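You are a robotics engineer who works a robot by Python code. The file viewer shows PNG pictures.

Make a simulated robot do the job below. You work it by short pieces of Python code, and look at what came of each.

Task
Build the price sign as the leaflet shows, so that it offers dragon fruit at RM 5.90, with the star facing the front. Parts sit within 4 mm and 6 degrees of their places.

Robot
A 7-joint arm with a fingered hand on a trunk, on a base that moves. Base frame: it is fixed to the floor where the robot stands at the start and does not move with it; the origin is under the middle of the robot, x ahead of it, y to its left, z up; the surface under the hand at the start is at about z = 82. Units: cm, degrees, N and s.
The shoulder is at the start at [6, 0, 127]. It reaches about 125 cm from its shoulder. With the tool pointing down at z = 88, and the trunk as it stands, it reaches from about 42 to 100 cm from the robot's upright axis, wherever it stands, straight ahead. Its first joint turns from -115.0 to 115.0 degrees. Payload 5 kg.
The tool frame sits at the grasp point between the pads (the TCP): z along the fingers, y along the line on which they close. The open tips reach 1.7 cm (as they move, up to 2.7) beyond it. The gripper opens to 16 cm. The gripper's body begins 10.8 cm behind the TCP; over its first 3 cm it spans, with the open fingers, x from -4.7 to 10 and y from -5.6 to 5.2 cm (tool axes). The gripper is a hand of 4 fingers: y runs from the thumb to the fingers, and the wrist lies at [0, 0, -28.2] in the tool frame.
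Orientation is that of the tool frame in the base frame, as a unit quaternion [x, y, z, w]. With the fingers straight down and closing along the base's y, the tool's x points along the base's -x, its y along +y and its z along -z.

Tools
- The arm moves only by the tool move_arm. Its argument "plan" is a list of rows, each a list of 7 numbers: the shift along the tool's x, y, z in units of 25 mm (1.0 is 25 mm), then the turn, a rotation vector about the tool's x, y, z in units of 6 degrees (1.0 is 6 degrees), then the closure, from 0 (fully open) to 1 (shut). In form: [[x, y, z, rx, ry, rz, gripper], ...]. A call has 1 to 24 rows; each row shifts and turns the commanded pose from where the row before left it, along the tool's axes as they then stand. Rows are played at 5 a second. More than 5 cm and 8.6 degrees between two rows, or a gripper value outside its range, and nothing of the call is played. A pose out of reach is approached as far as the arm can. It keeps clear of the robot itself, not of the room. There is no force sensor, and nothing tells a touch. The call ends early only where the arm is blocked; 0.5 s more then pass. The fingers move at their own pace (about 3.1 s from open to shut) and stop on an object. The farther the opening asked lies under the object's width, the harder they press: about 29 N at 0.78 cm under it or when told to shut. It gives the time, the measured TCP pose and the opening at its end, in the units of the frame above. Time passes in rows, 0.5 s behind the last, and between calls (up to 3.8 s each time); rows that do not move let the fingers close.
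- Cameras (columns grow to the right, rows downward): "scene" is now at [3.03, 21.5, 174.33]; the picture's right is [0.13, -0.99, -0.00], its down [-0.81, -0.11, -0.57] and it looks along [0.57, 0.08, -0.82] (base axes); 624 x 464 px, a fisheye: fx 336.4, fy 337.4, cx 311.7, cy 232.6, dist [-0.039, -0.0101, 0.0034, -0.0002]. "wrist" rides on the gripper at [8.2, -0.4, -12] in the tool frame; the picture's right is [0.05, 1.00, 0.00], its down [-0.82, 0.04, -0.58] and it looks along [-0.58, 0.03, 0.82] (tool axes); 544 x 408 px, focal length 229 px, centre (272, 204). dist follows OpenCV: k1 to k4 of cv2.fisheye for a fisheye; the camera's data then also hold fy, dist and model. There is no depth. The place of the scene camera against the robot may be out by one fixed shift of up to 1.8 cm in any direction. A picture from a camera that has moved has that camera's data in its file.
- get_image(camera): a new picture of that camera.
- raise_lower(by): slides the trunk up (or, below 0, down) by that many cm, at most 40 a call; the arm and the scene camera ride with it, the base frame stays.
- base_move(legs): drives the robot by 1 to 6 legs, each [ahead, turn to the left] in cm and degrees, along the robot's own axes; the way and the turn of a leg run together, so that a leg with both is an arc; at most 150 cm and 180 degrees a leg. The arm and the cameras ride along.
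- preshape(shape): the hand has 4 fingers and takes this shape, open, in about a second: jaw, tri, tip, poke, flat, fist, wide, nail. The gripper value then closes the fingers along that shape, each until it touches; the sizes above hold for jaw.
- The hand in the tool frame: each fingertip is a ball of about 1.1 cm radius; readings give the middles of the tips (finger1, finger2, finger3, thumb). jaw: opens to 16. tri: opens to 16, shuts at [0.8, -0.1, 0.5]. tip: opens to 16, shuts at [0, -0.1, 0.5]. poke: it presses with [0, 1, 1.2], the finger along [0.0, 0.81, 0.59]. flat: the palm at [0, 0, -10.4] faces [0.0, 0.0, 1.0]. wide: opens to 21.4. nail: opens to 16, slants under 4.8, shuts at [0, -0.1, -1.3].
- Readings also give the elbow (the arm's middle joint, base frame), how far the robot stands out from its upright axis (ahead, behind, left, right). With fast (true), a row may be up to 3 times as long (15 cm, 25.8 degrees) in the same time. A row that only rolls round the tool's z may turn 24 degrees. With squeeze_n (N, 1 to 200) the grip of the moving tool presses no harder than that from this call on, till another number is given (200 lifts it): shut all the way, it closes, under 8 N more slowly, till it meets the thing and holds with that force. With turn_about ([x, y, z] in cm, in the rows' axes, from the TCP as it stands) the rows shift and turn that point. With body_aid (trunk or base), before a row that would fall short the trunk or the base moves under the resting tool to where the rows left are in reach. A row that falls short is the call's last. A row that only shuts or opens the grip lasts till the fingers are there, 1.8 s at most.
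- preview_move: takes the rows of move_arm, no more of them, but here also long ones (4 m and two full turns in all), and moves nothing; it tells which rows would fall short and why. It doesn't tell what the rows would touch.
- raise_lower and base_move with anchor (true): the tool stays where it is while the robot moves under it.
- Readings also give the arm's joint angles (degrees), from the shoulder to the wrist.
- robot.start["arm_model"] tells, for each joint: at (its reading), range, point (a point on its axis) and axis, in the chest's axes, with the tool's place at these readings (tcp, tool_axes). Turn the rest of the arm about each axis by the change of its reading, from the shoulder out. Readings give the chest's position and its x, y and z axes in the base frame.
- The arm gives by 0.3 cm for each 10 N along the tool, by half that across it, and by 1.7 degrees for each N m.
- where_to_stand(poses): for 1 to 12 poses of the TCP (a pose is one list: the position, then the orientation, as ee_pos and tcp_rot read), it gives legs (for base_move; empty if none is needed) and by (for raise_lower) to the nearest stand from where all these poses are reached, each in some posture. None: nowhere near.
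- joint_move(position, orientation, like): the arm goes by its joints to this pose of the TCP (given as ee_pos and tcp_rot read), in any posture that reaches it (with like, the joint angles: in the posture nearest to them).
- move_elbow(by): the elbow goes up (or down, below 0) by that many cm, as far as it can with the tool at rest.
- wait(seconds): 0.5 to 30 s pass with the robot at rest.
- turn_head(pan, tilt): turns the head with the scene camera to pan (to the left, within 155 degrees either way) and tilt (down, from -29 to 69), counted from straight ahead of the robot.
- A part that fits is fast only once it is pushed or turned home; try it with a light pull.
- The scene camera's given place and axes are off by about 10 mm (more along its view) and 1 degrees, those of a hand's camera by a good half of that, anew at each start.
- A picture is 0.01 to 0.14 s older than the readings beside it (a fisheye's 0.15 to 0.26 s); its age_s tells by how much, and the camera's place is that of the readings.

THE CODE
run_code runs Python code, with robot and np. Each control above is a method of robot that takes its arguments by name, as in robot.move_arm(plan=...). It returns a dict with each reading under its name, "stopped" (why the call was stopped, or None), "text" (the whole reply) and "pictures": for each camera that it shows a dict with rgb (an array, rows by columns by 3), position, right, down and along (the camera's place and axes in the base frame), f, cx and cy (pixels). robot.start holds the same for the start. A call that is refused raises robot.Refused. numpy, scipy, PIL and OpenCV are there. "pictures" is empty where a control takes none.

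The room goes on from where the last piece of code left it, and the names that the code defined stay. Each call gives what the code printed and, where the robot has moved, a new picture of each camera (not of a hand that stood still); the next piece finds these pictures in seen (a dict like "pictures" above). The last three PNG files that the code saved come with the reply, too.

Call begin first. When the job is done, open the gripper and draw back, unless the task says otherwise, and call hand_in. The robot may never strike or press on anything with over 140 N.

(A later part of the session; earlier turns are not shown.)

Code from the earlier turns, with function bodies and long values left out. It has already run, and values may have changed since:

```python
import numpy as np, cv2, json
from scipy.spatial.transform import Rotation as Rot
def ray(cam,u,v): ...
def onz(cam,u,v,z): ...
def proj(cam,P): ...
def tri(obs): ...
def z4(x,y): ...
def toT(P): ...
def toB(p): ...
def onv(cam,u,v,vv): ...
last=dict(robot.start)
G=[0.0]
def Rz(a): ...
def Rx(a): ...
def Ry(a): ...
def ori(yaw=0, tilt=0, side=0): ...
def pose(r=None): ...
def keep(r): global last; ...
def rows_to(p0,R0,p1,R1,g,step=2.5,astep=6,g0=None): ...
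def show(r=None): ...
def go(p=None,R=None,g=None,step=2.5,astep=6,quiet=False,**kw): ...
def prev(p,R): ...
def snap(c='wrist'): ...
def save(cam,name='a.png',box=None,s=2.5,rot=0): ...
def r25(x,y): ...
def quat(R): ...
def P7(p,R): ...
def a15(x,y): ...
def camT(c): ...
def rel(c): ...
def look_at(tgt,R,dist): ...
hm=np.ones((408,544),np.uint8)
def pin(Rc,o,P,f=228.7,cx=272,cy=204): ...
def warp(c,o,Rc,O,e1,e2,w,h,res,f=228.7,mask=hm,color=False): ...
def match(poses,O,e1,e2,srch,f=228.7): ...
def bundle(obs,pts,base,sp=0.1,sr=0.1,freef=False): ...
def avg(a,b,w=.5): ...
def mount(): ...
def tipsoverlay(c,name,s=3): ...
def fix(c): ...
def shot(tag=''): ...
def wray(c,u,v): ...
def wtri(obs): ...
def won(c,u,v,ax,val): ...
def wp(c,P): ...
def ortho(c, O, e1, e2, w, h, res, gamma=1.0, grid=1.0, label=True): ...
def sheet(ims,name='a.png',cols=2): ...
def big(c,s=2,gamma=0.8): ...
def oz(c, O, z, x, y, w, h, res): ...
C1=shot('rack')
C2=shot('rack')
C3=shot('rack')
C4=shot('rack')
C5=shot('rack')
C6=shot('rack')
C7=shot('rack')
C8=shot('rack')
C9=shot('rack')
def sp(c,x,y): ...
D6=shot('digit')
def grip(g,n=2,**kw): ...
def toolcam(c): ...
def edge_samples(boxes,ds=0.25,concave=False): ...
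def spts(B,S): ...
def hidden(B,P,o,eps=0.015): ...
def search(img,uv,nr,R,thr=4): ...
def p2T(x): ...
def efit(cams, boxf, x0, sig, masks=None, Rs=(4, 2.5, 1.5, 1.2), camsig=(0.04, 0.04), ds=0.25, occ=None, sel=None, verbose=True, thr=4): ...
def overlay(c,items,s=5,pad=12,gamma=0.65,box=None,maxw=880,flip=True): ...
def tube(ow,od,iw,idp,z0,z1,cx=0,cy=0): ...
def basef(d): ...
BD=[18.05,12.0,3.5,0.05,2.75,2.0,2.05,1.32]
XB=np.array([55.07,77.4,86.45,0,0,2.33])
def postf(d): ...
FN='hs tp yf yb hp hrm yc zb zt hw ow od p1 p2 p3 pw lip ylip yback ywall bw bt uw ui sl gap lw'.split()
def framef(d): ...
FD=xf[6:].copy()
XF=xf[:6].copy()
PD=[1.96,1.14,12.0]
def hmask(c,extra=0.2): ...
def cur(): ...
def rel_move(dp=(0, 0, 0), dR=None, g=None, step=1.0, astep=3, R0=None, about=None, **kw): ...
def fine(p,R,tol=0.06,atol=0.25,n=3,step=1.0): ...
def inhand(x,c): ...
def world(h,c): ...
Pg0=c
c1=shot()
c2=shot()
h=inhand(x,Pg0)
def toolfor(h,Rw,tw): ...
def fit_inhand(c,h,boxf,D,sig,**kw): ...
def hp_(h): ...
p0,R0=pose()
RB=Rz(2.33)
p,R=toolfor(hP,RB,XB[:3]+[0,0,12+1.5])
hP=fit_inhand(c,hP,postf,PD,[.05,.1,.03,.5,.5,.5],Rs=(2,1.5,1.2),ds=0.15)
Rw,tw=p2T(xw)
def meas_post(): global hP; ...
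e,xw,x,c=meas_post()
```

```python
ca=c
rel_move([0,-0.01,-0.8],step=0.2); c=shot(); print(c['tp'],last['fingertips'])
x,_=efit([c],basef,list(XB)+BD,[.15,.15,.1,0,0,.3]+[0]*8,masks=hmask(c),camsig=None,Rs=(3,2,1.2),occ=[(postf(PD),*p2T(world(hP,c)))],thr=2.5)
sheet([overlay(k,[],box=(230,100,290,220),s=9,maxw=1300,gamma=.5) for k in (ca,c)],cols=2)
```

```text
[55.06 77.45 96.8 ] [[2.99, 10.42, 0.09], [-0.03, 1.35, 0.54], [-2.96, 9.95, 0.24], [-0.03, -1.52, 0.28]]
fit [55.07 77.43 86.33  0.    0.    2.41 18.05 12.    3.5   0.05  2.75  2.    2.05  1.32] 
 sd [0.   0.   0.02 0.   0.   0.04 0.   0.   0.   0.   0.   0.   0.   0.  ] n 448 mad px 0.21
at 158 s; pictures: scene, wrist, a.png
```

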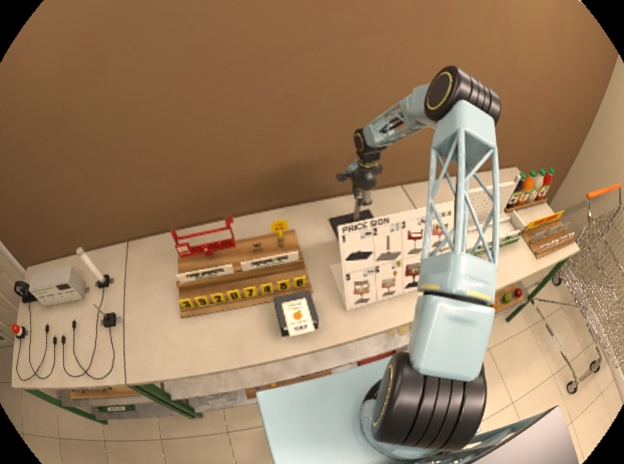

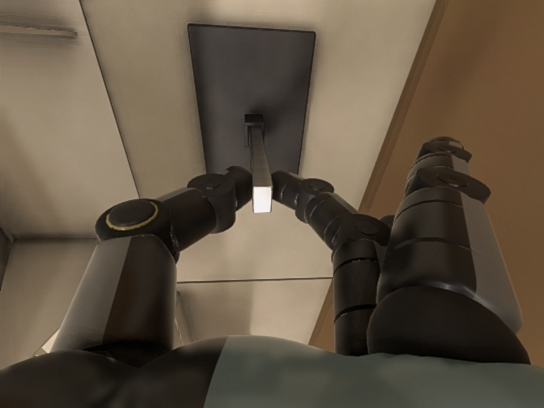

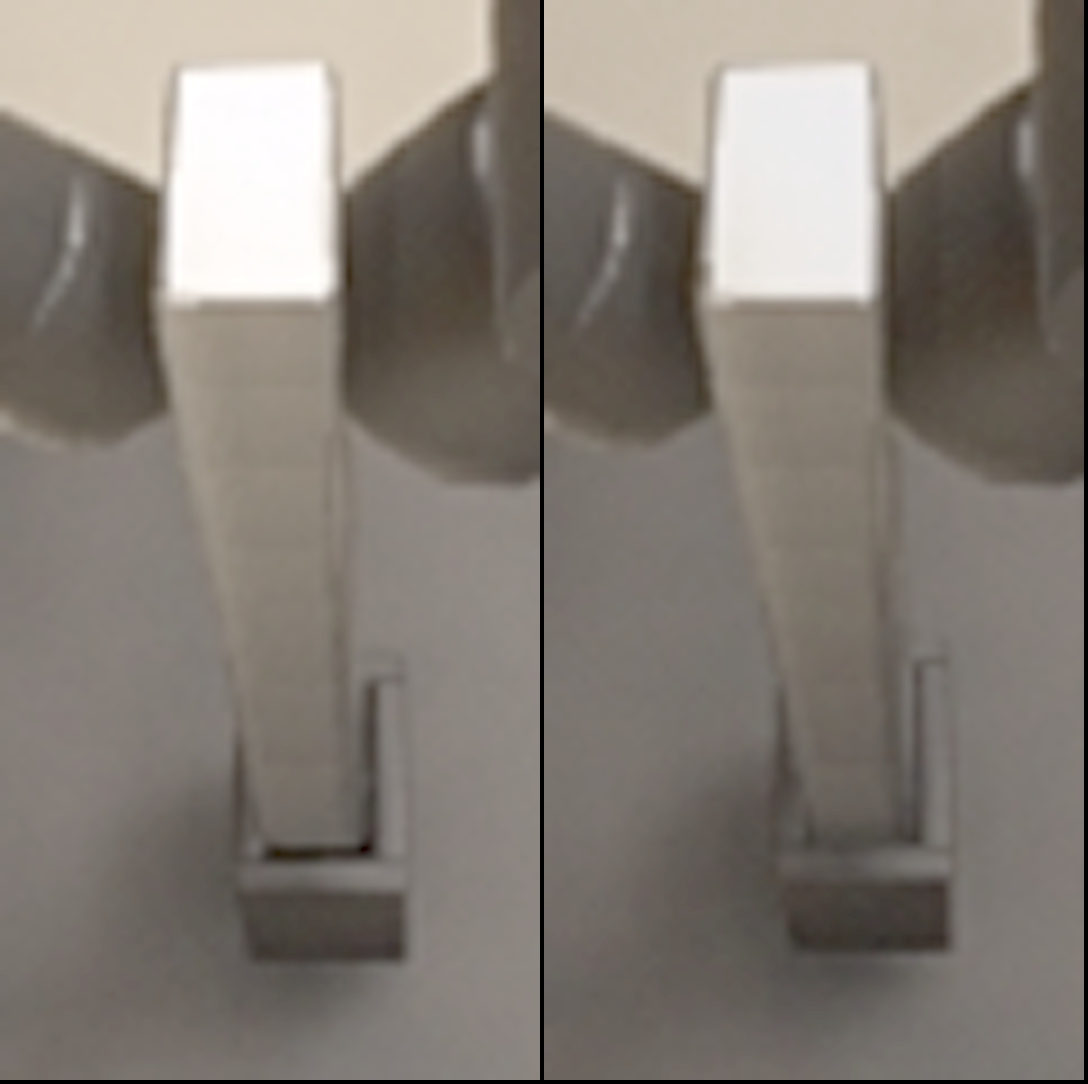

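```python
def white_top(c,box=(240,175,285,225)):
    g=c['rgb'][box[1]:box[3],box[0]:box[2]].min(2).astype(float); m=g>0.85*g.max()
    ys,xs=np.nonzero(m); return np.array([xs.mean()+box[0],ys.mean()+box[1]])
def base_rel(c):
    x,_=efit([c],basef,list(XB)+BD,[.15,.15,.15,0,0,.3]+[0]*8,masks=hmask(c),camsig=None,Rs=(3,2,1.2),occ=[(postf(PD),*p2T(world(hP,c)))],thr=2.5,verbose=False)
    return c['tp']-(x[:3]-XB[:3]),x
print(white_top(c),base_rel(c)[0])
ims=[]
for dz in (1.2,1.0,0.5,0.3,0.3):
    r=rel_move([0,0,-dz],step=0.25); c=shot(); t_,x=base_rel(c); print(dz,'tcp',c['tp'],'vs base',t_,'top px',white_top(c),last['fingertips'][1],last['fingertips'][3])
    if r.get('stopped'): break
sheet([overlay(c,[],box=(220,90,300,220),s=8,maxw=1300,gamma=.5)],cols=1)
```

```text
[261.75 199.22] [55.06 77.42 96.93]
1.2 tcp [55.03 77.5  95.53] vs base [55.03 77.44 95.6 ] top px [261.79 199.32] [-0.03, 1.35, 0.54] [-0.03, -1.52, 0.28]
1.0 tcp [54.97 77.63 94.51] vs base [55.   77.51 94.55] top px [262.06 199.22] [-0.03, 1.35, 0.54] [-0.03, -1.52, 0.28]
0.5 tcp [55.06 77.59 94.  ] vs base [55.09 77.46 94.06] top px [261.97 199.52] [-0.03, 1.35, 0.54] [-0.03, -1.52, 0.28]
0.3 tcp [55.07 77.65 93.97] vs base [55.1  77.52 93.98] top px [262.04 199.93] [-0.03, 1.35, 0.54] [-0.03, -1.52, 0.28]
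0.3 tcp [55.05 77.46 93.91] vs base [55.08 77.5  93.95] top px [262.06 200.56] [-0.03, 1.35, 0.54] [-0.03, -1.52, 0.28]
at 162 s; pictures: scene, wrist, a.png
```

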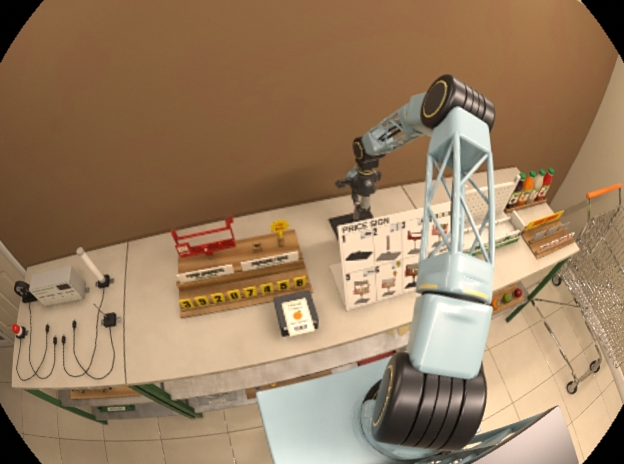

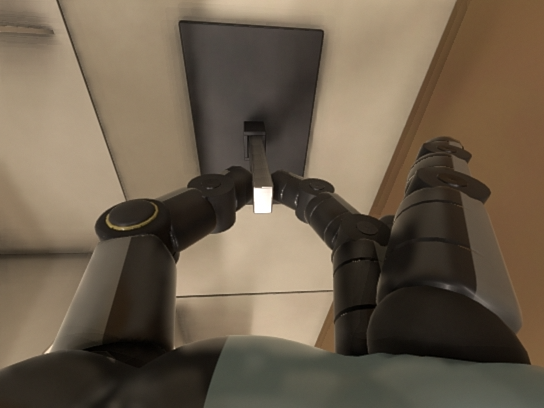

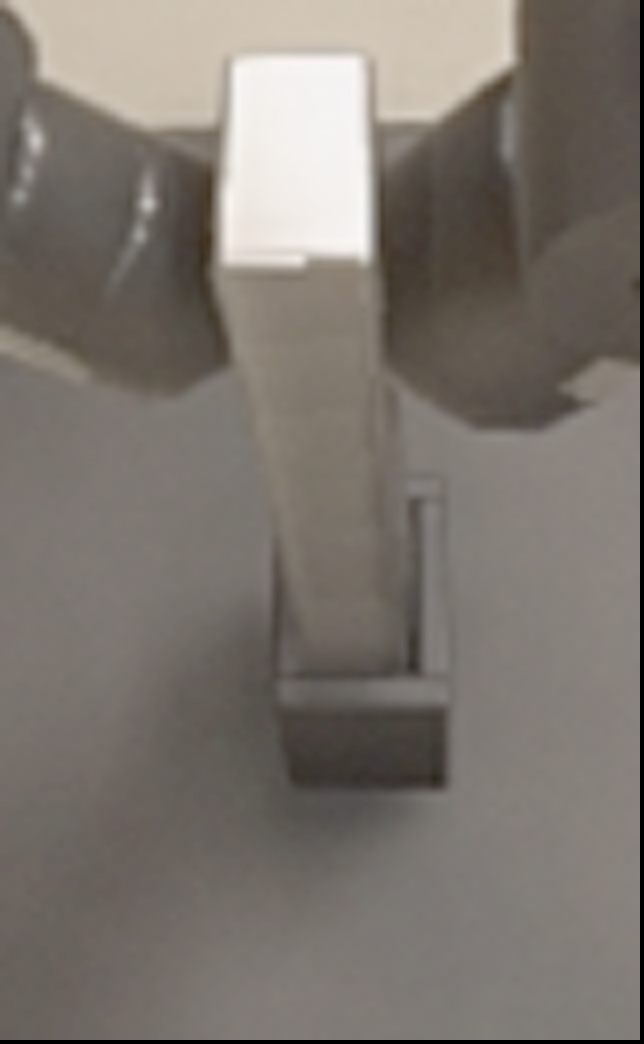

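```python
for dz in (-0.3,-0.2,0.5,0.5,0.3):
    r=rel_move([0,0,dz],step=0.25); c=shot(); t_,x=base_rel(c); print(dz,'tcp',c['tp'],'vs base',t_,'base',x[:3],'top px',white_top(c))
    if r.get('stopped'): break
```

```text
-0.3 tcp [55.04 77.45 93.88] vs base [55.08 77.5  93.92] base [55.03 77.36 86.41] top px [262.6  200.17]
-0.2 tcp [55.04 77.52 93.89] vs base [55.08 77.49 93.9 ] base [55.03 77.43 86.44] top px [262.73 200.51]
0.5 tcp [55.04 77.52 93.92] vs base [55.09 77.5  93.91] base [55.02 77.41 86.46] top px [262.71 200.19]
0.5 tcp [55.08 77.54 93.87] vs base [55.08 77.5  93.98] base [55.07 77.44 86.34] top px [262.26 200.23]
0.3 tcp [55.18 77.54 94.21] vs base [55.08 77.51 94.24] base [55.16 77.43 86.42] top px [262.35 199.67]
at 165 s; pictures: scene, wrist
```

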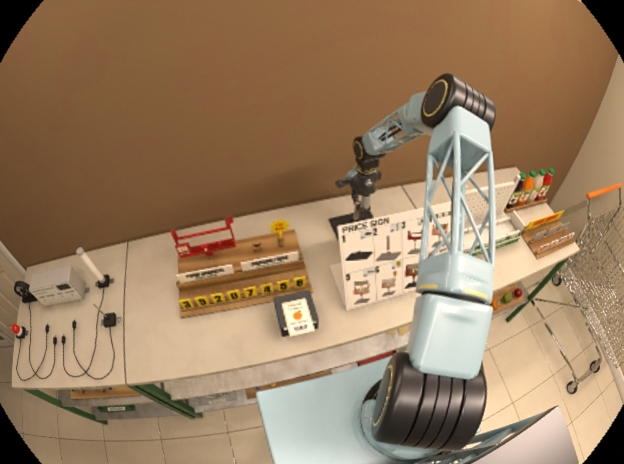

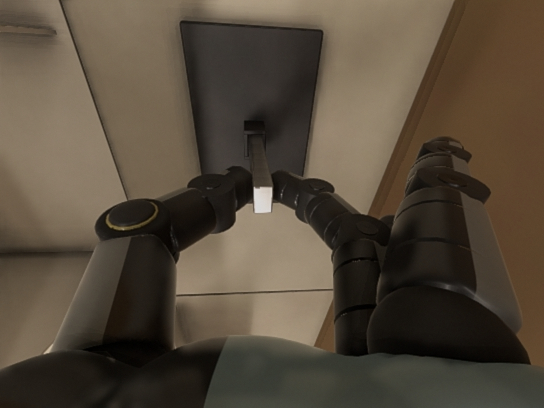

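```python
rel_move([0,0,-0.4],step=0.2)
grip(0.9,2); grip(0.78,1)
E1=shot()
rel_move([0,0,5],step=1.0); E2=shot()
go([54,76,101],ori(-45,0)); E3=shot()
keep(robot.preshape(shape='jaw'));G[0]=0
go([55,76,102],ori(0,0)); E4=shot()
go([55,76,100],ori(0,15)); E5=shot()
cams=[E1,E2,E3,E4,E5];ms=[hmask(k) for k in cams[:3]]+[hm,hm]
def bpf(d):
    x,y,z,w,t=d
    return basef(BD)+[(x-w/2,x+w/2,y-t/2,y+t/2,0,z)]
x,cc=efit(cams,bpf,list(XB)+[0,0,8.65,1.96,1.14],[.1,.1,.1,0,0,.3,.2,.2,.2,.05,.05],masks=ms,Rs=(3,2,1.5,1.2),thr=2.5,ds=0.15)
sheet([overlay(k,[(bpf(x[6:])[-1:],*p2T(x)),(bpf(x[6:])[:-1],*p2T(x))],s=7,maxw=800,gamma=.5,pad=20) for k in cc[1:]],cols=4)
```

```text
w 1.69 [[3.06, 11.9, -1.01], [0.01, 1.78, 0.67], [-3.03, 11.64, -0.67], [0.05, -2.04, 0.4]]
w 3.57 [[2.96, 12.38, -1.52], [0.02, 2.79, 0.61], [-3.02, 12.41, -1.47], [-0.02, -3.04, 0.45]]
t 171.7 tcp [ 53.78  76.12 101.18] z [ 0.    0.01 -1.  ] y [-0.71  0.71  0.  ] w 3.61 j [36.8, 61.7, 34.0, 82.7, -41.4, 48.2, -34.0] elbow [ 58.11  39.5  157.77]
   err [-0.22  0.12  0.18] [-0.34  0.13 -0.08]
t 174.6 tcp [ 55.13  75.83 102.1 ] z [ 0.   -0.01 -1.  ] y [-1.  0. -0.] w 15.89 j [42.6, 64.7, 43.4, 82.1, -50.5, 53.9, -75.1] elbow [ 61.72  37.53 155.3 ]
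   err [ 0.13 -0.17  0.1 ] [0.29 0.15 0.02]
t 175.8 tcp [ 54.93  76.09 100.01] z [ 0.    0.26 -0.97] y [-1.    0.01  0.  ] w 15.89 j [44.7, 60.7, 38.4, 94.2, -60.2, 30.2, -64.3] elbow [ 62.7   35.44 158.46]
   err [-0.07  0.09  0.01] [ 0.02 -0.1   0.38]
fit [55.03 77.42 86.35  0.    0.    2.39 -0.02 -0.02  8.81  1.97  1.1 ] 
 sd [0.02 0.02 0.02 0.   0.   0.03 0.01 0.01 0.02 0.01 0.01] n 4916 mad px 0.18
at 176 s; pictures: scene, wrist, a.png
```

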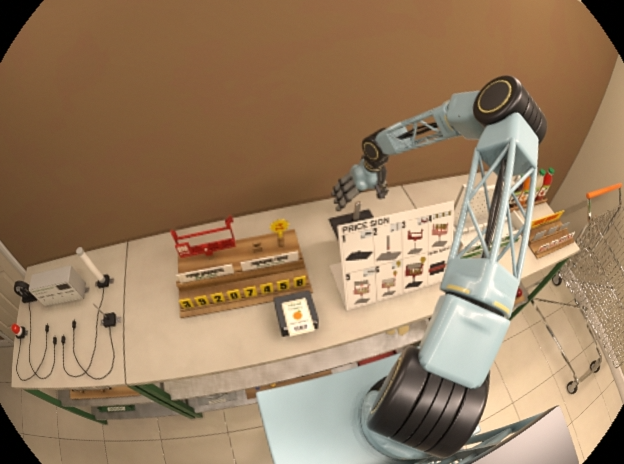

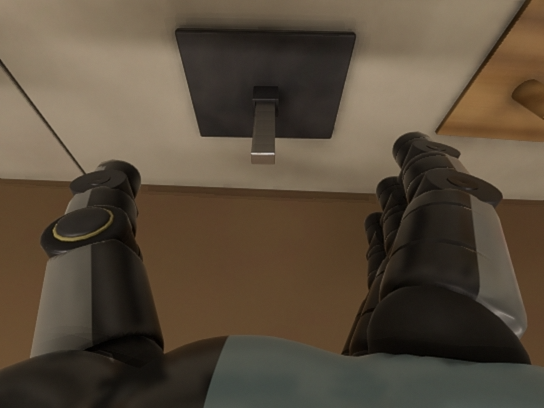

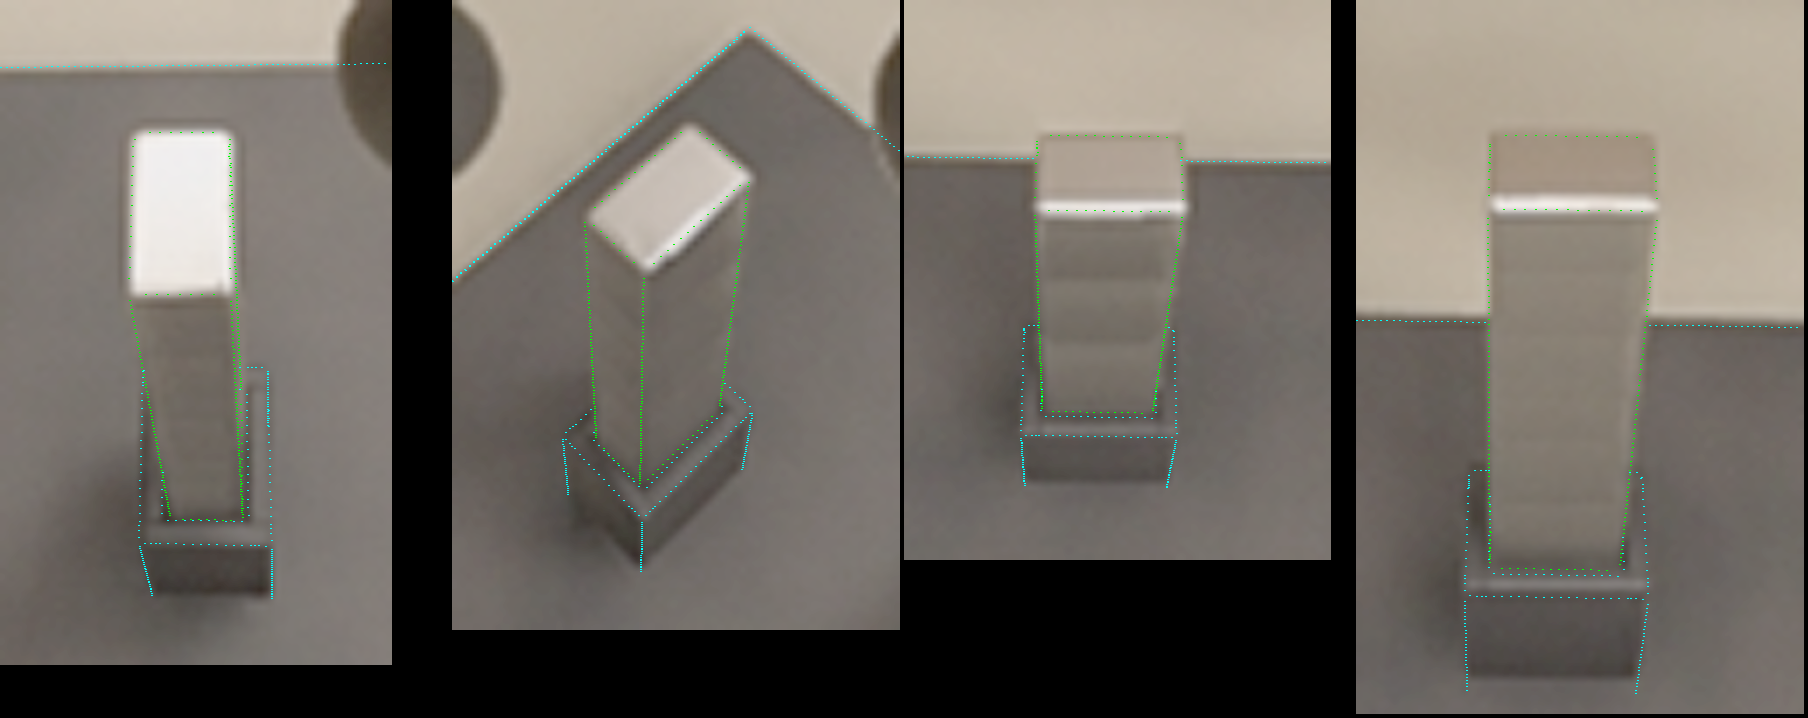

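```python
PT=np.array([55.01,77.40,95.16,0,0,2.38]); XB2=x[:6].copy()
# offset of the post's top from the fitted plate outline, seen from the left
for k in (E1,E2):
    xa,_=efit([k],basef,list(XB2)+BD,[.15,.15,.001,0,0,.3]+[0]*8,masks=hmask(k),camsig=None,Rs=(3,2,1.2),occ=[(postf(PD),*p2T(PT))],thr=2.5,verbose=False,sel=lambda P,S:P[:,2]<-3.4)
    xq,_=efit([k],postf,list(PT)+PD,[.15,.15,.001,0,0,0,0,0,0],masks=hmask(k),camsig=None,Rs=(2,1.5,1.2),ds=0.1,verbose=False,sel=lambda P,S:P[:,2]>-0.01)
    print(xa[:6],xq[:3],xq[:3]-xa[:3])
go([55,76,112],ori(0,0),step=3)
grip(0.58,2)
RF,tF=p2T(XF)
Rg=RF@ori(-90,2.5); gF=tF+RF@[1.2,0,3.3]; pg=gF-Rg@np.array([0,-0.1,0.49])
go([25,75,114],ori(-50,0),step=3.5,astep=8)
go(pg+[0,0,18],Rg,step=3.5,astep=8)
F1=shot()
go(pg+[0,0,9],Rg); F2=shot()
sheet([overlay(k,[(framef(FD),RF,tF)],box=(120,0,420,340),s=3,maxw=1100) for k in (F1,F2)],cols=2)
```

```text
[55.01 77.48 86.35  0.    0.    2.39] [55.01 77.46 95.16] [-0.01 -0.02  8.81]
[55.08 77.49 86.35  0.    0.    2.39] [55.02 77.44 95.16] [-0.07 -0.05  8.81]
t 176.9 tcp [ 54.93  76.12 112.05] z [-0.    0.01 -1.  ] y [-1.   -0.01  0.  ] w 15.89 j [44.5, 58.1, 47.1, 82.5, -45.8, 59.4, -77.9] elbow [ 60.81  34.83 160.92]
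   err [-0.07  0.12  0.05] [-0.32 -0.26 -0.49]
w 6.77 [[2.91, 4.43, 0.6], [0.04, 4.4, 0.71], [-2.98, 4.42, 0.6], [0.05, -4.73, 0.42]]
t 181.9 tcp [ 25.13  74.81 114.16] z [ 0.01  0.   -1.  ] y [-0.64  0.77 -0.  ] w 6.68 j [18.8, 49.0, 37.9, 90.1, -35.7, 53.5, -8.5] elbow [ 43.06  39.96 167.03]
   err [ 0.13 -0.19  0.16] [-0.01  0.32  0.22]
t 184.0 tcp [ -0.85  75.65 107.81] z [ 0.02  0.03 -1.  ] y [0.02 1.   0.04] w 6.68 j [-10.0, 56.8, 25.4, 76.9, -29.7, 51.6, 44.4] elbow [ 23.04  44.14 161.04]
   err [-0.04 -0.12 -0.06] [ 0.41  0.06 -0.18]
t 185.3 tcp [-0.87 75.58 98.74] z [ 0.01  0.04 -1.  ] y [0.01 1.   0.04] w 6.68 j [-11.3, 63.3, 23.1, 75.9, -31.9, 45.2, 45.8] elbow [ 21.75  46.73 155.68]
   err [-0.06 -0.19 -0.13] [ 0.05 -0.24 -0.29]
at 185 s; pictures: scene, wrist, a.png
```

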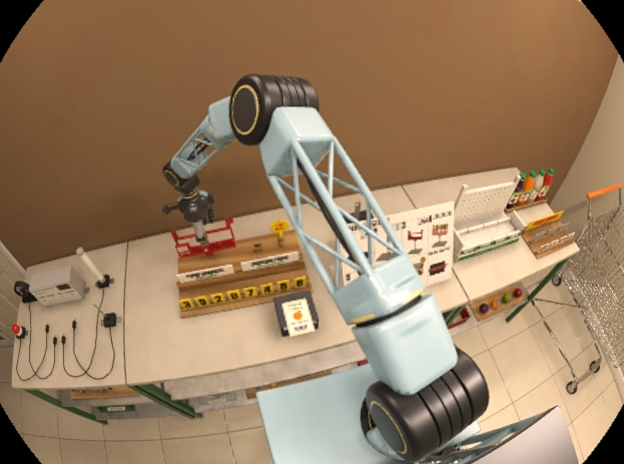

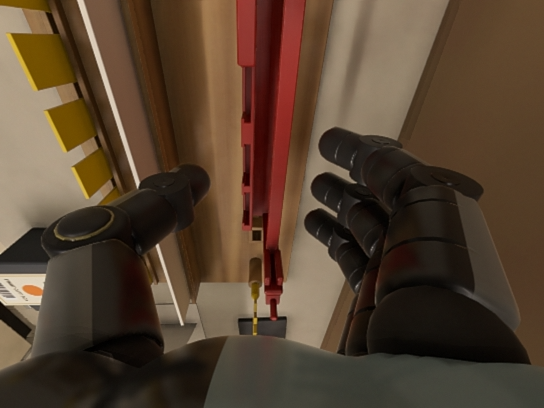

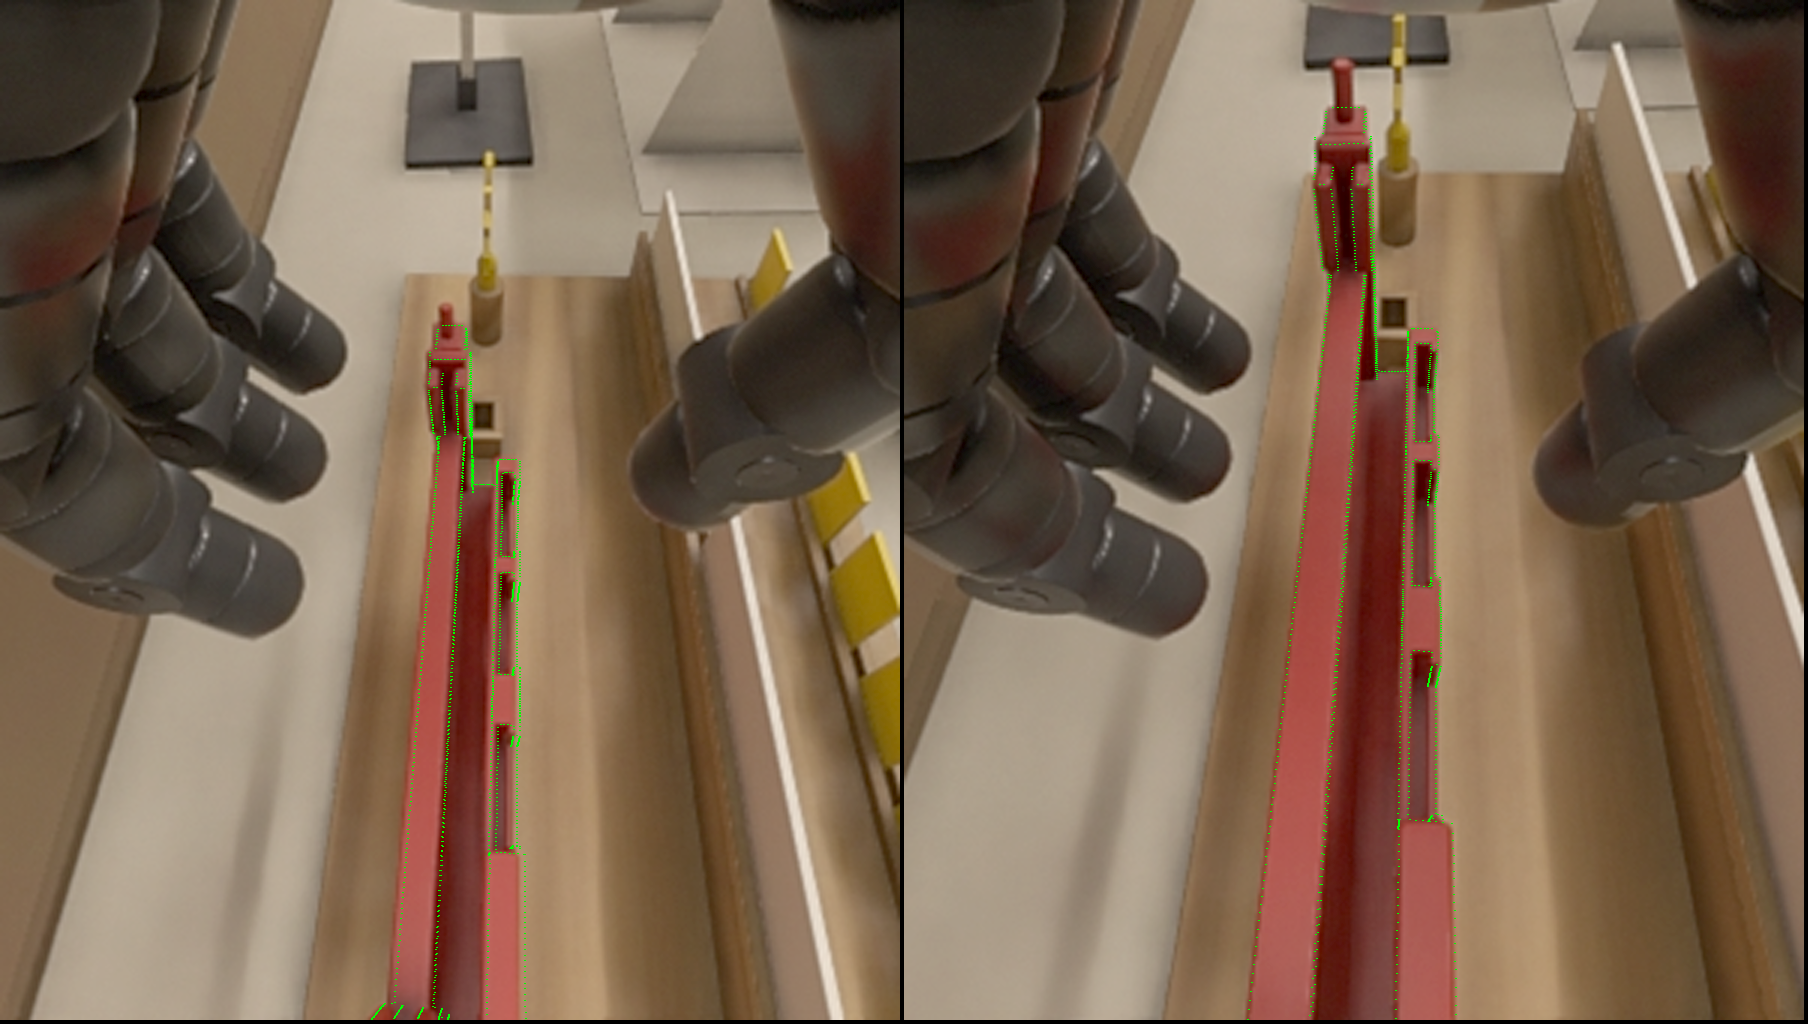

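```python
def fitF(c,x0,sig=(.15,.15,.15,.5,.5,.5),Rs=(4,2.5,1.5,1.2),**kw):
    x,_=efit([c],framef,list(x0[:6])+list(FD),list(sig)+[0]*len(FD),masks=hmask(c),camsig=None,Rs=Rs,ds=0.15,verbose=False,**kw); return x[:6]
print(fitF(F1,XF),fitF(F2,XF),XF)
go(pg+[0,0,3],Rg,step=1.5); F3=shot(); print(fitF(F3,XF))
go(pg+[0,0,0.0],Rg,step=0.8); F4=shot(); x=fitF(F4,XF); print(x)
h=inhand(x,F4); hp_(h)
print('tips in frame coords',[(h[0].T@(np.array(t)-h[1])).round(2) for t in F4['tips']])
sheet([overlay(k,[(framef(FD),*p2T(x))],box=(120,0,420,340),s=3,maxw=1100) for k in (F4,)],cols=1)
```

```text
[-1.94 75.9  86.07  0.12 -1.26 -1.1 ] [-1.92 75.7  86.   -0.13 -1.4  -1.12] [-1.94 75.7  86.06 -0.08 -1.06 -1.15]
t 186.5 tcp [-0.81 75.82 93.03] z [ 0.02  0.05 -1.  ] y [0.02 1.   0.05] w 6.68 j [-12.5, 68.1, 21.3, 73.6, -33.1, 42.3, 46.7] elbow [ 20.49  47.89 151.79]
   err [0.   0.06 0.16] [-0.26 -0.15  0.07]
[-1.85 75.64 86.08 -0.54 -1.39 -1.06]
t 187.6 tcp [-0.78 75.87 89.91] z [ 0.02  0.04 -1.  ] y [0.02 1.   0.04] w 6.68 j [-13.4, 70.8, 20.2, 71.9, -33.3, 41.4, 46.9] elbow [ 19.79  48.21 149.49]
   err [0.02 0.11 0.04] [-0.11  0.31 -0.02]
[-1.79 75.86 85.92 -0.31 -1.98 -0.99]
in hand t [ 1.17 -0.23  3.98] R [ 2.88 -0.6  -0.18]
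tips in frame coords [array([-1.69,  4.49,  3.62]), array([1.18, 4.46, 3.48]), array([4.2 , 4.46, 3.56]), array([ 1.19, -4.54,  3.28])]
at 188 s; pictures: scene, wrist, a.png
```

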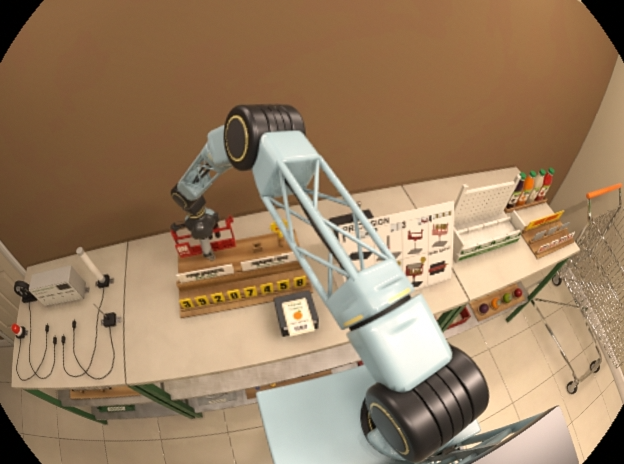

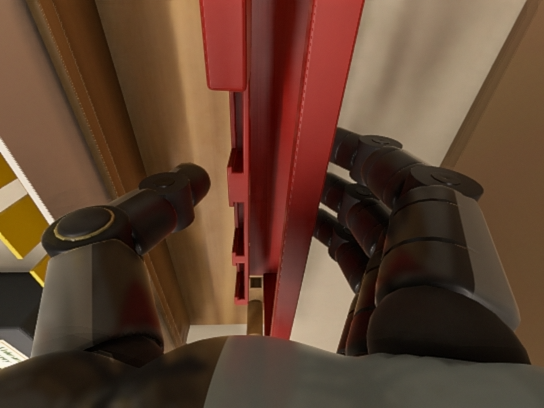

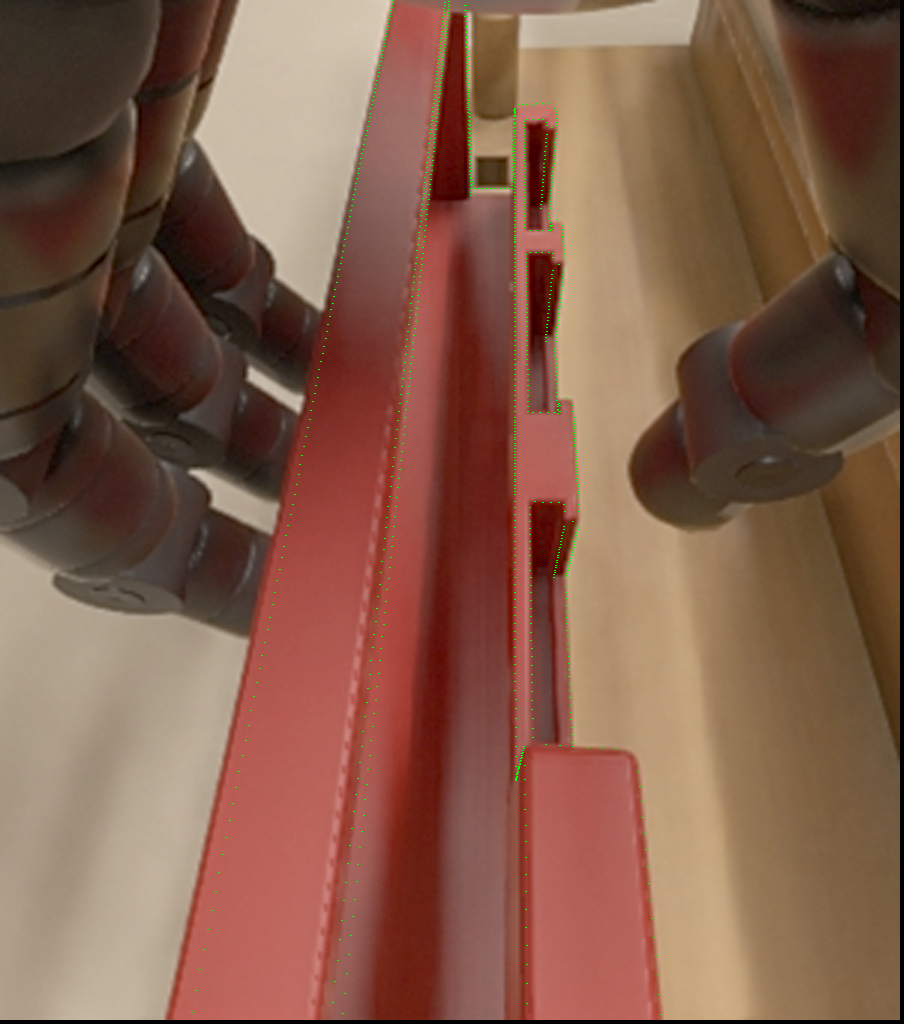

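```python
cams=[C3,C4,C5,C6,C7,C8,C2,D6,C9,C1,F1,F2,F3,F4]; ms=[hm]*10+[hmask(k) for k in cams[10:]]
sg=[.05,.05,.05,.05,.05,.05,.05,.05,.05,.05,.05,.03]+[.05]*15
sg[FN.index('ylip')]=0.01
xf,cf=efit(cams,framef,list(XF)+list(FD),[.1,.03,.03,1,1,1]+sg,masks=ms,Rs=(3.5,2.5,1.8,1.3,1.0),ds=0.3,verbose=False)
print(xf[:6],dict(zip(FN,np.round(xf[6:],2).tolist())))
for k,k0 in zip(cf,cams): print(k['id'],k['o']-k0['o'],Rot.from_matrix(k['Rc']@k0['Rc'].T).as_rotvec(degrees=True))
sheet([overlay(k,[(framef(xf[6:]),*p2T(xf))],box=(190,0,380,340),s=4,maxw=1400) for k in cf[-2:]],cols=2)
```

```text
[-1.95 75.63 86.06 -0.01 -1.1  -1.14] {'hs': 2.88, 'tp': 0.77, 'yf': -1.67, 'yb': 2.04, 'hp': 6.41, 'hrm': 9.59, 'yc': 1.34, 'zb': 10.4, 'zt': 14.35, 'hw': 10.45, 'ow': 2.74, 'od': 1.84, 'p1': -3.31, 'p2': 2.67, 'p3': 7.56, 'pw': 4.17, 'lip': 0.34, 'ylip': -1.63, 'yback': -0.86, 'ywall': -0.63, 'bw': 1.03, 'bt': 0.49, 'uw': 1.51, 'ui': 9.9, 'sl': 0.59, 'gap': 0.51, 'lw': 0.88}
17 [ 0.01  0.08 -0.05] [-0.02 -0.01  0.03]
18 [-0.1 -0.  -0. ] [-0.01  0.03 -0.05]
19 [ 0.04 -0.05  0.03] [ 0.06  0.01 -0.03]
20 [-0.03  0.01  0.07] [ 0.01 -0.    0.02]
21 [ 0.02  0.13 -0.06] [-0.01 -0.01  0.01]
22 [0.01 0.01 0.06] [ 0.01  0.04 -0.02]
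16 [-0.02  0.02  0.02] [-0.05 -0.01  0.02]
29 [ 0.02 -0.01  0.08] [ 0.02 -0.04  0.03]
23 [0.02 0.04 0.02] [ 0.    0.02 -0.03]
15 [ 0.03  0.03 -0.06] [ 0.06 -0.06 -0.01]
66 [-0.   -0.08 -0.  ] [-0.06  0.   -0.03]
67 [0.02 0.05 0.02] [ 0.03 -0.   -0.03]
68 [-0.05  0.05 -0.06] [ 0.06  0.02 -0.01]
69 [ 0.03 -0.14 -0.06] [0.02 0.02 0.02]
at 188 s; pictures: a.png
```

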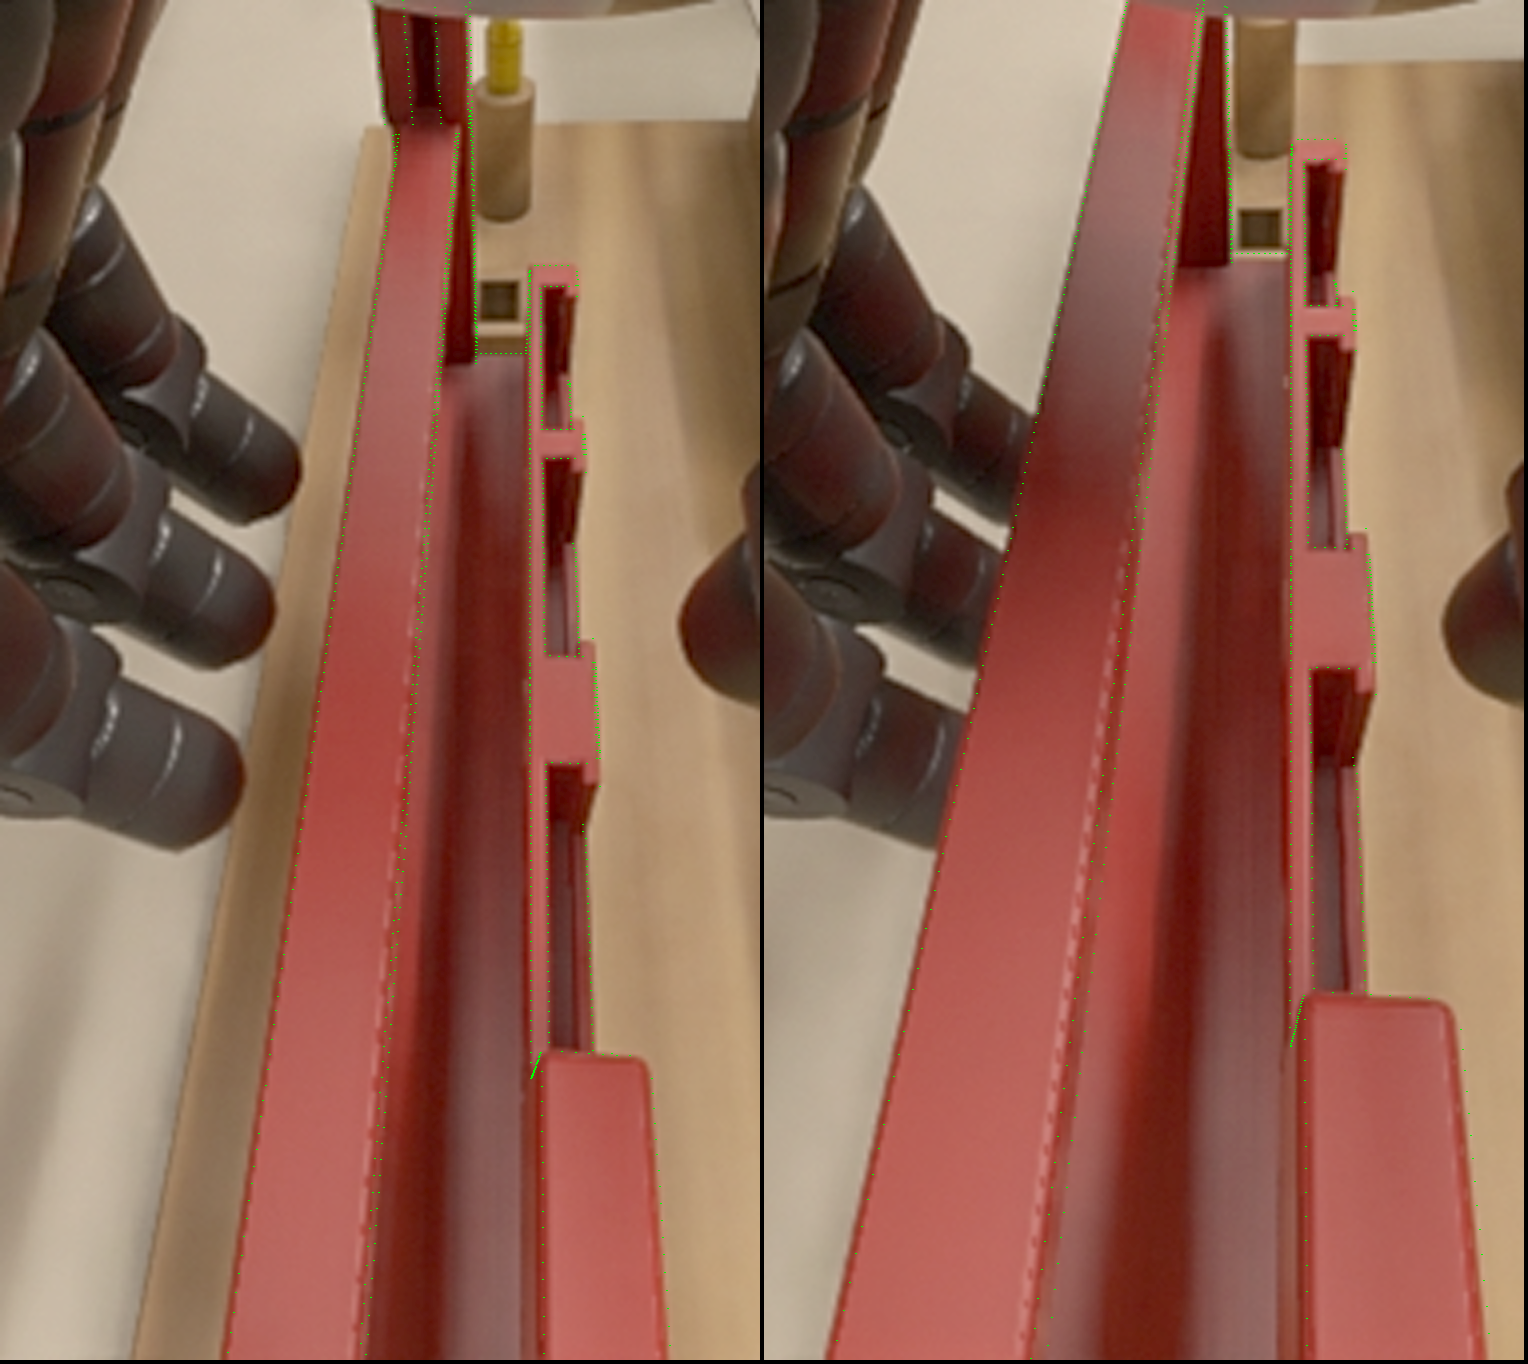

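```python
FD=xf[6:].copy();FD[FN.index('ylip')]=FD[FN.index('yf')]+0.22;XF=xf[:6].copy();RF,tF=p2T(XF)
def tool_of(k): # tool pose that belongs to a refined camera
    tm,Rm=mount();R=k['Rc']@Rm.T;return dict(k,tR=R,tp=k['o']-R@tm)
k=tool_of(cf[-1]);hF0=inhand(XF,k);hp_(hF0)
tp_=np.array([hF0[0].T@(np.array(t)-hF0[1]) for t in F4['tips']]);print(tp_)
dy=0.2-((tp_[1,1]-1.1)+(tp_[3,1]+1.2))/2; dz=3.27-(tp_[:3,2].mean()+tp_[3,2])/2; print(dy,dz)
rel_move([0,dy,dz]); grip(0.72,2); F4b=shot()
grip(1.0,4); F5=shot(); show()
print(fitF(F4b,XF),fitF(F5,XF))
sheet([overlay(k,[],box=(140,0,420,340),s=3,maxw=1400) for k in (F4b,F5)],cols=2)
```

```text
in hand t [ 1.35 -0.31  3.77] R [2.6  0.26 0.01]
[[-1.57  4.59  3.37]
 [ 1.3   4.57  3.27]
 [ 4.32  4.58  3.4 ]
 [ 1.34 -4.43  3.11]]
0.08394634512516191 0.039169357300948615
w 4.4 [[3.0, 3.29, 0.56], [0.02, 3.3, 0.61], [-3.03, 3.36, 0.59], [0.05, -3.38, 0.37]]
w 3.47 [[2.97, 2.77, 0.56], [0.02, 2.74, 0.57], [-3.03, 2.75, 0.69], [-0.05, -2.9, 0.4]]
t 190.8 tcp [-0.69 75.84 89.78] z [ 0.02  0.04 -1.  ] y [0.02 1.   0.04] w 3.47 j [-13.4, 70.9, 20.2, 71.7, -33.3, 41.5, 46.8] elbow [ 20.04  48.19 149.24]
[-1.96 75.63 86.04 -0.5  -1.22 -1.07] [-2.   75.66 86.15 -0.69 -1.38 -1.33]
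at 191 s; pictures: scene, wrist, a.png
```

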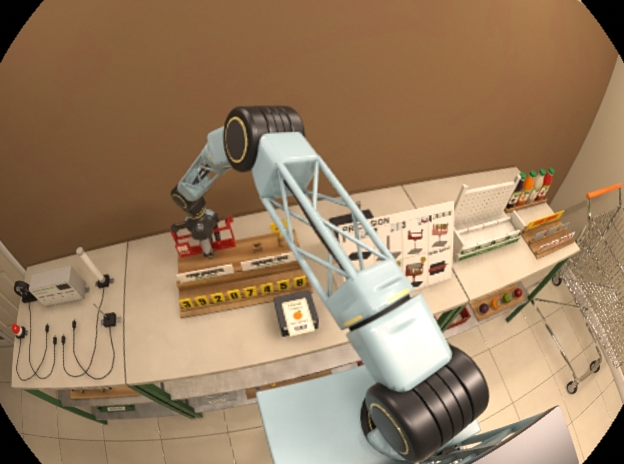

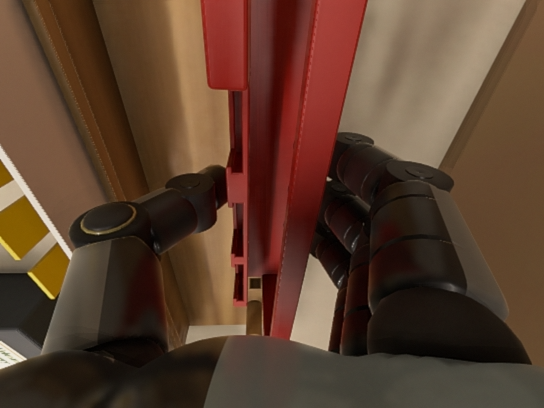

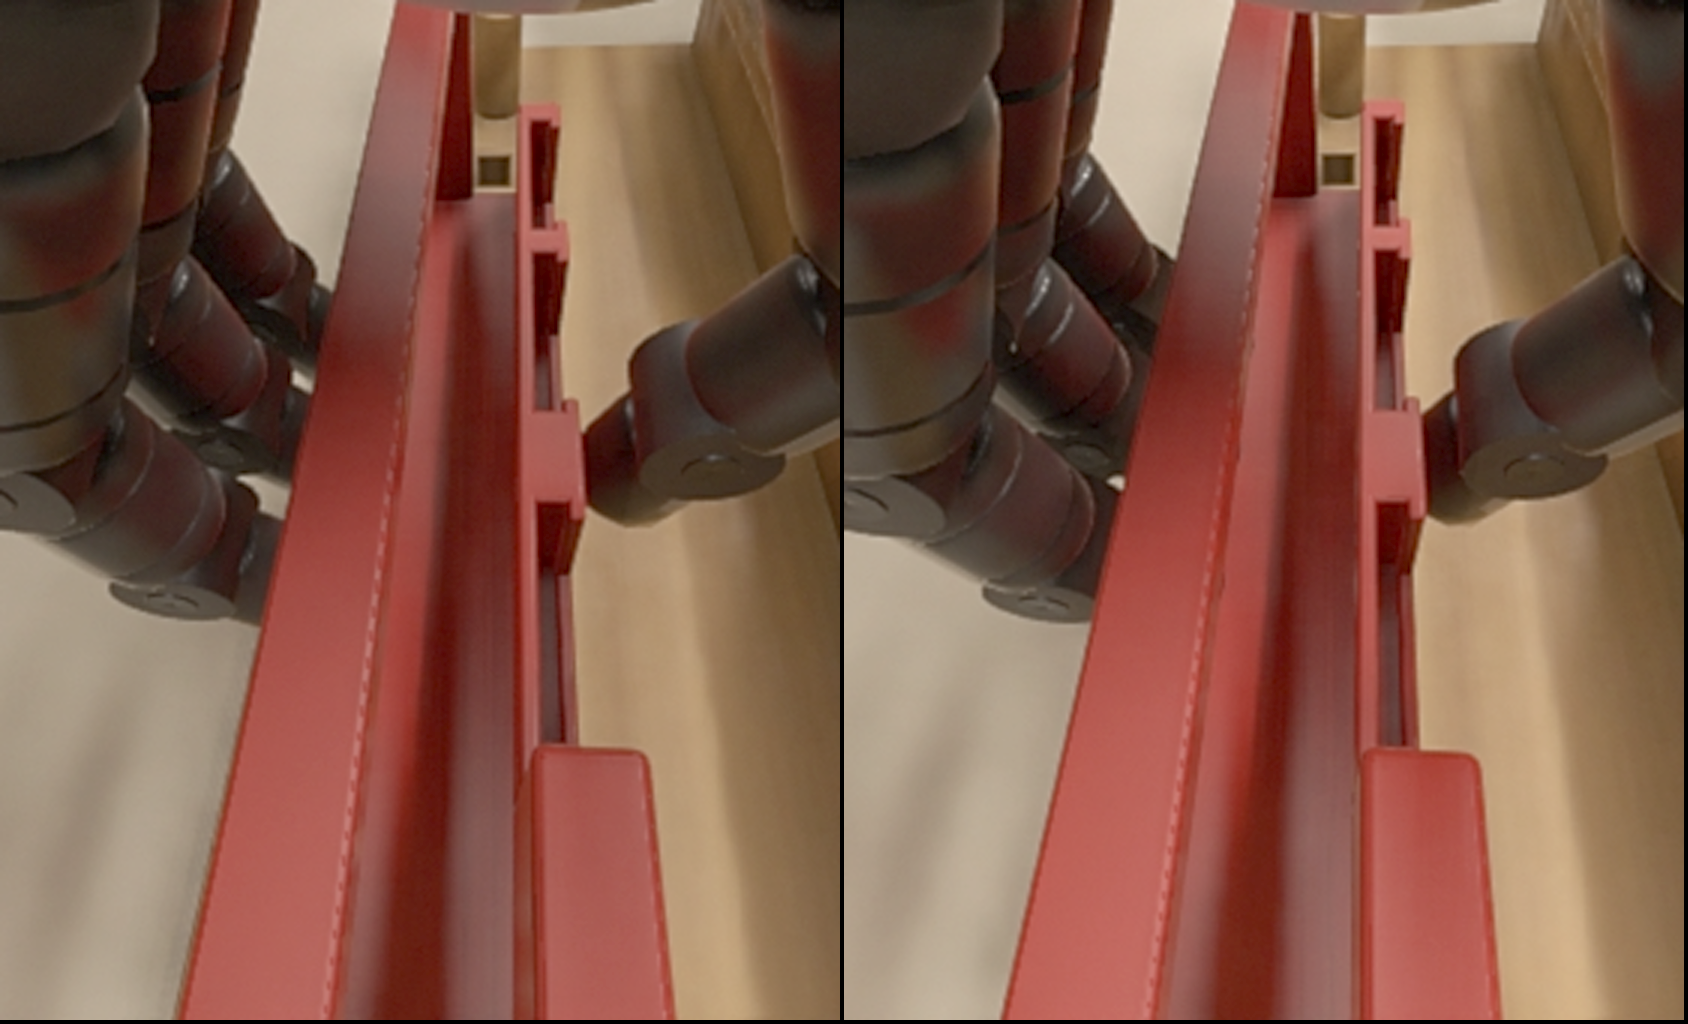

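```python
rel_move([0,0,1.5],step=0.3); F6=shot()
rel_move([0,0,3.5],step=0.5); F7=shot(); print(last['grip_width'],last['fingertips'])
rel_move([0,4.5,0],step=1); F8=shot()
rel_move([3,0.5,0],step=1); F9=shot()
rel_move([-4,0.5,1],step=1); F10=shot()
for k in (F6,F7,F8): 
    x=fitF(k,world(inhand(fitF(F5,XF),F5),k)); hp_(inhand(x,k))
hp_(inhand(fitF(F5,XF),F5))
sheet([overlay(k,[],box=(140,0,420,340),s=3,maxw=1400) for k in (F7,F8)],cols=2)
```

```text
3.47 [[3.0, 2.72, 0.64], [0.02, 2.74, 0.57], [-3.03, 2.75, 0.69], [-0.05, -2.9, 0.4]]
in hand t [ 1.4  -0.48  3.66] R [3.76 0.1  0.2 ]
in hand t [ 1.39 -0.47  3.67] R [3.68 0.03 0.25]
in hand t [ 1.43 -0.45  3.63] R [3.5  0.23 0.23]
in hand t [ 1.37 -0.42  3.63] R [3.26 0.06 0.19]
at 198 s; pictures: scene, wrist, a.png
```

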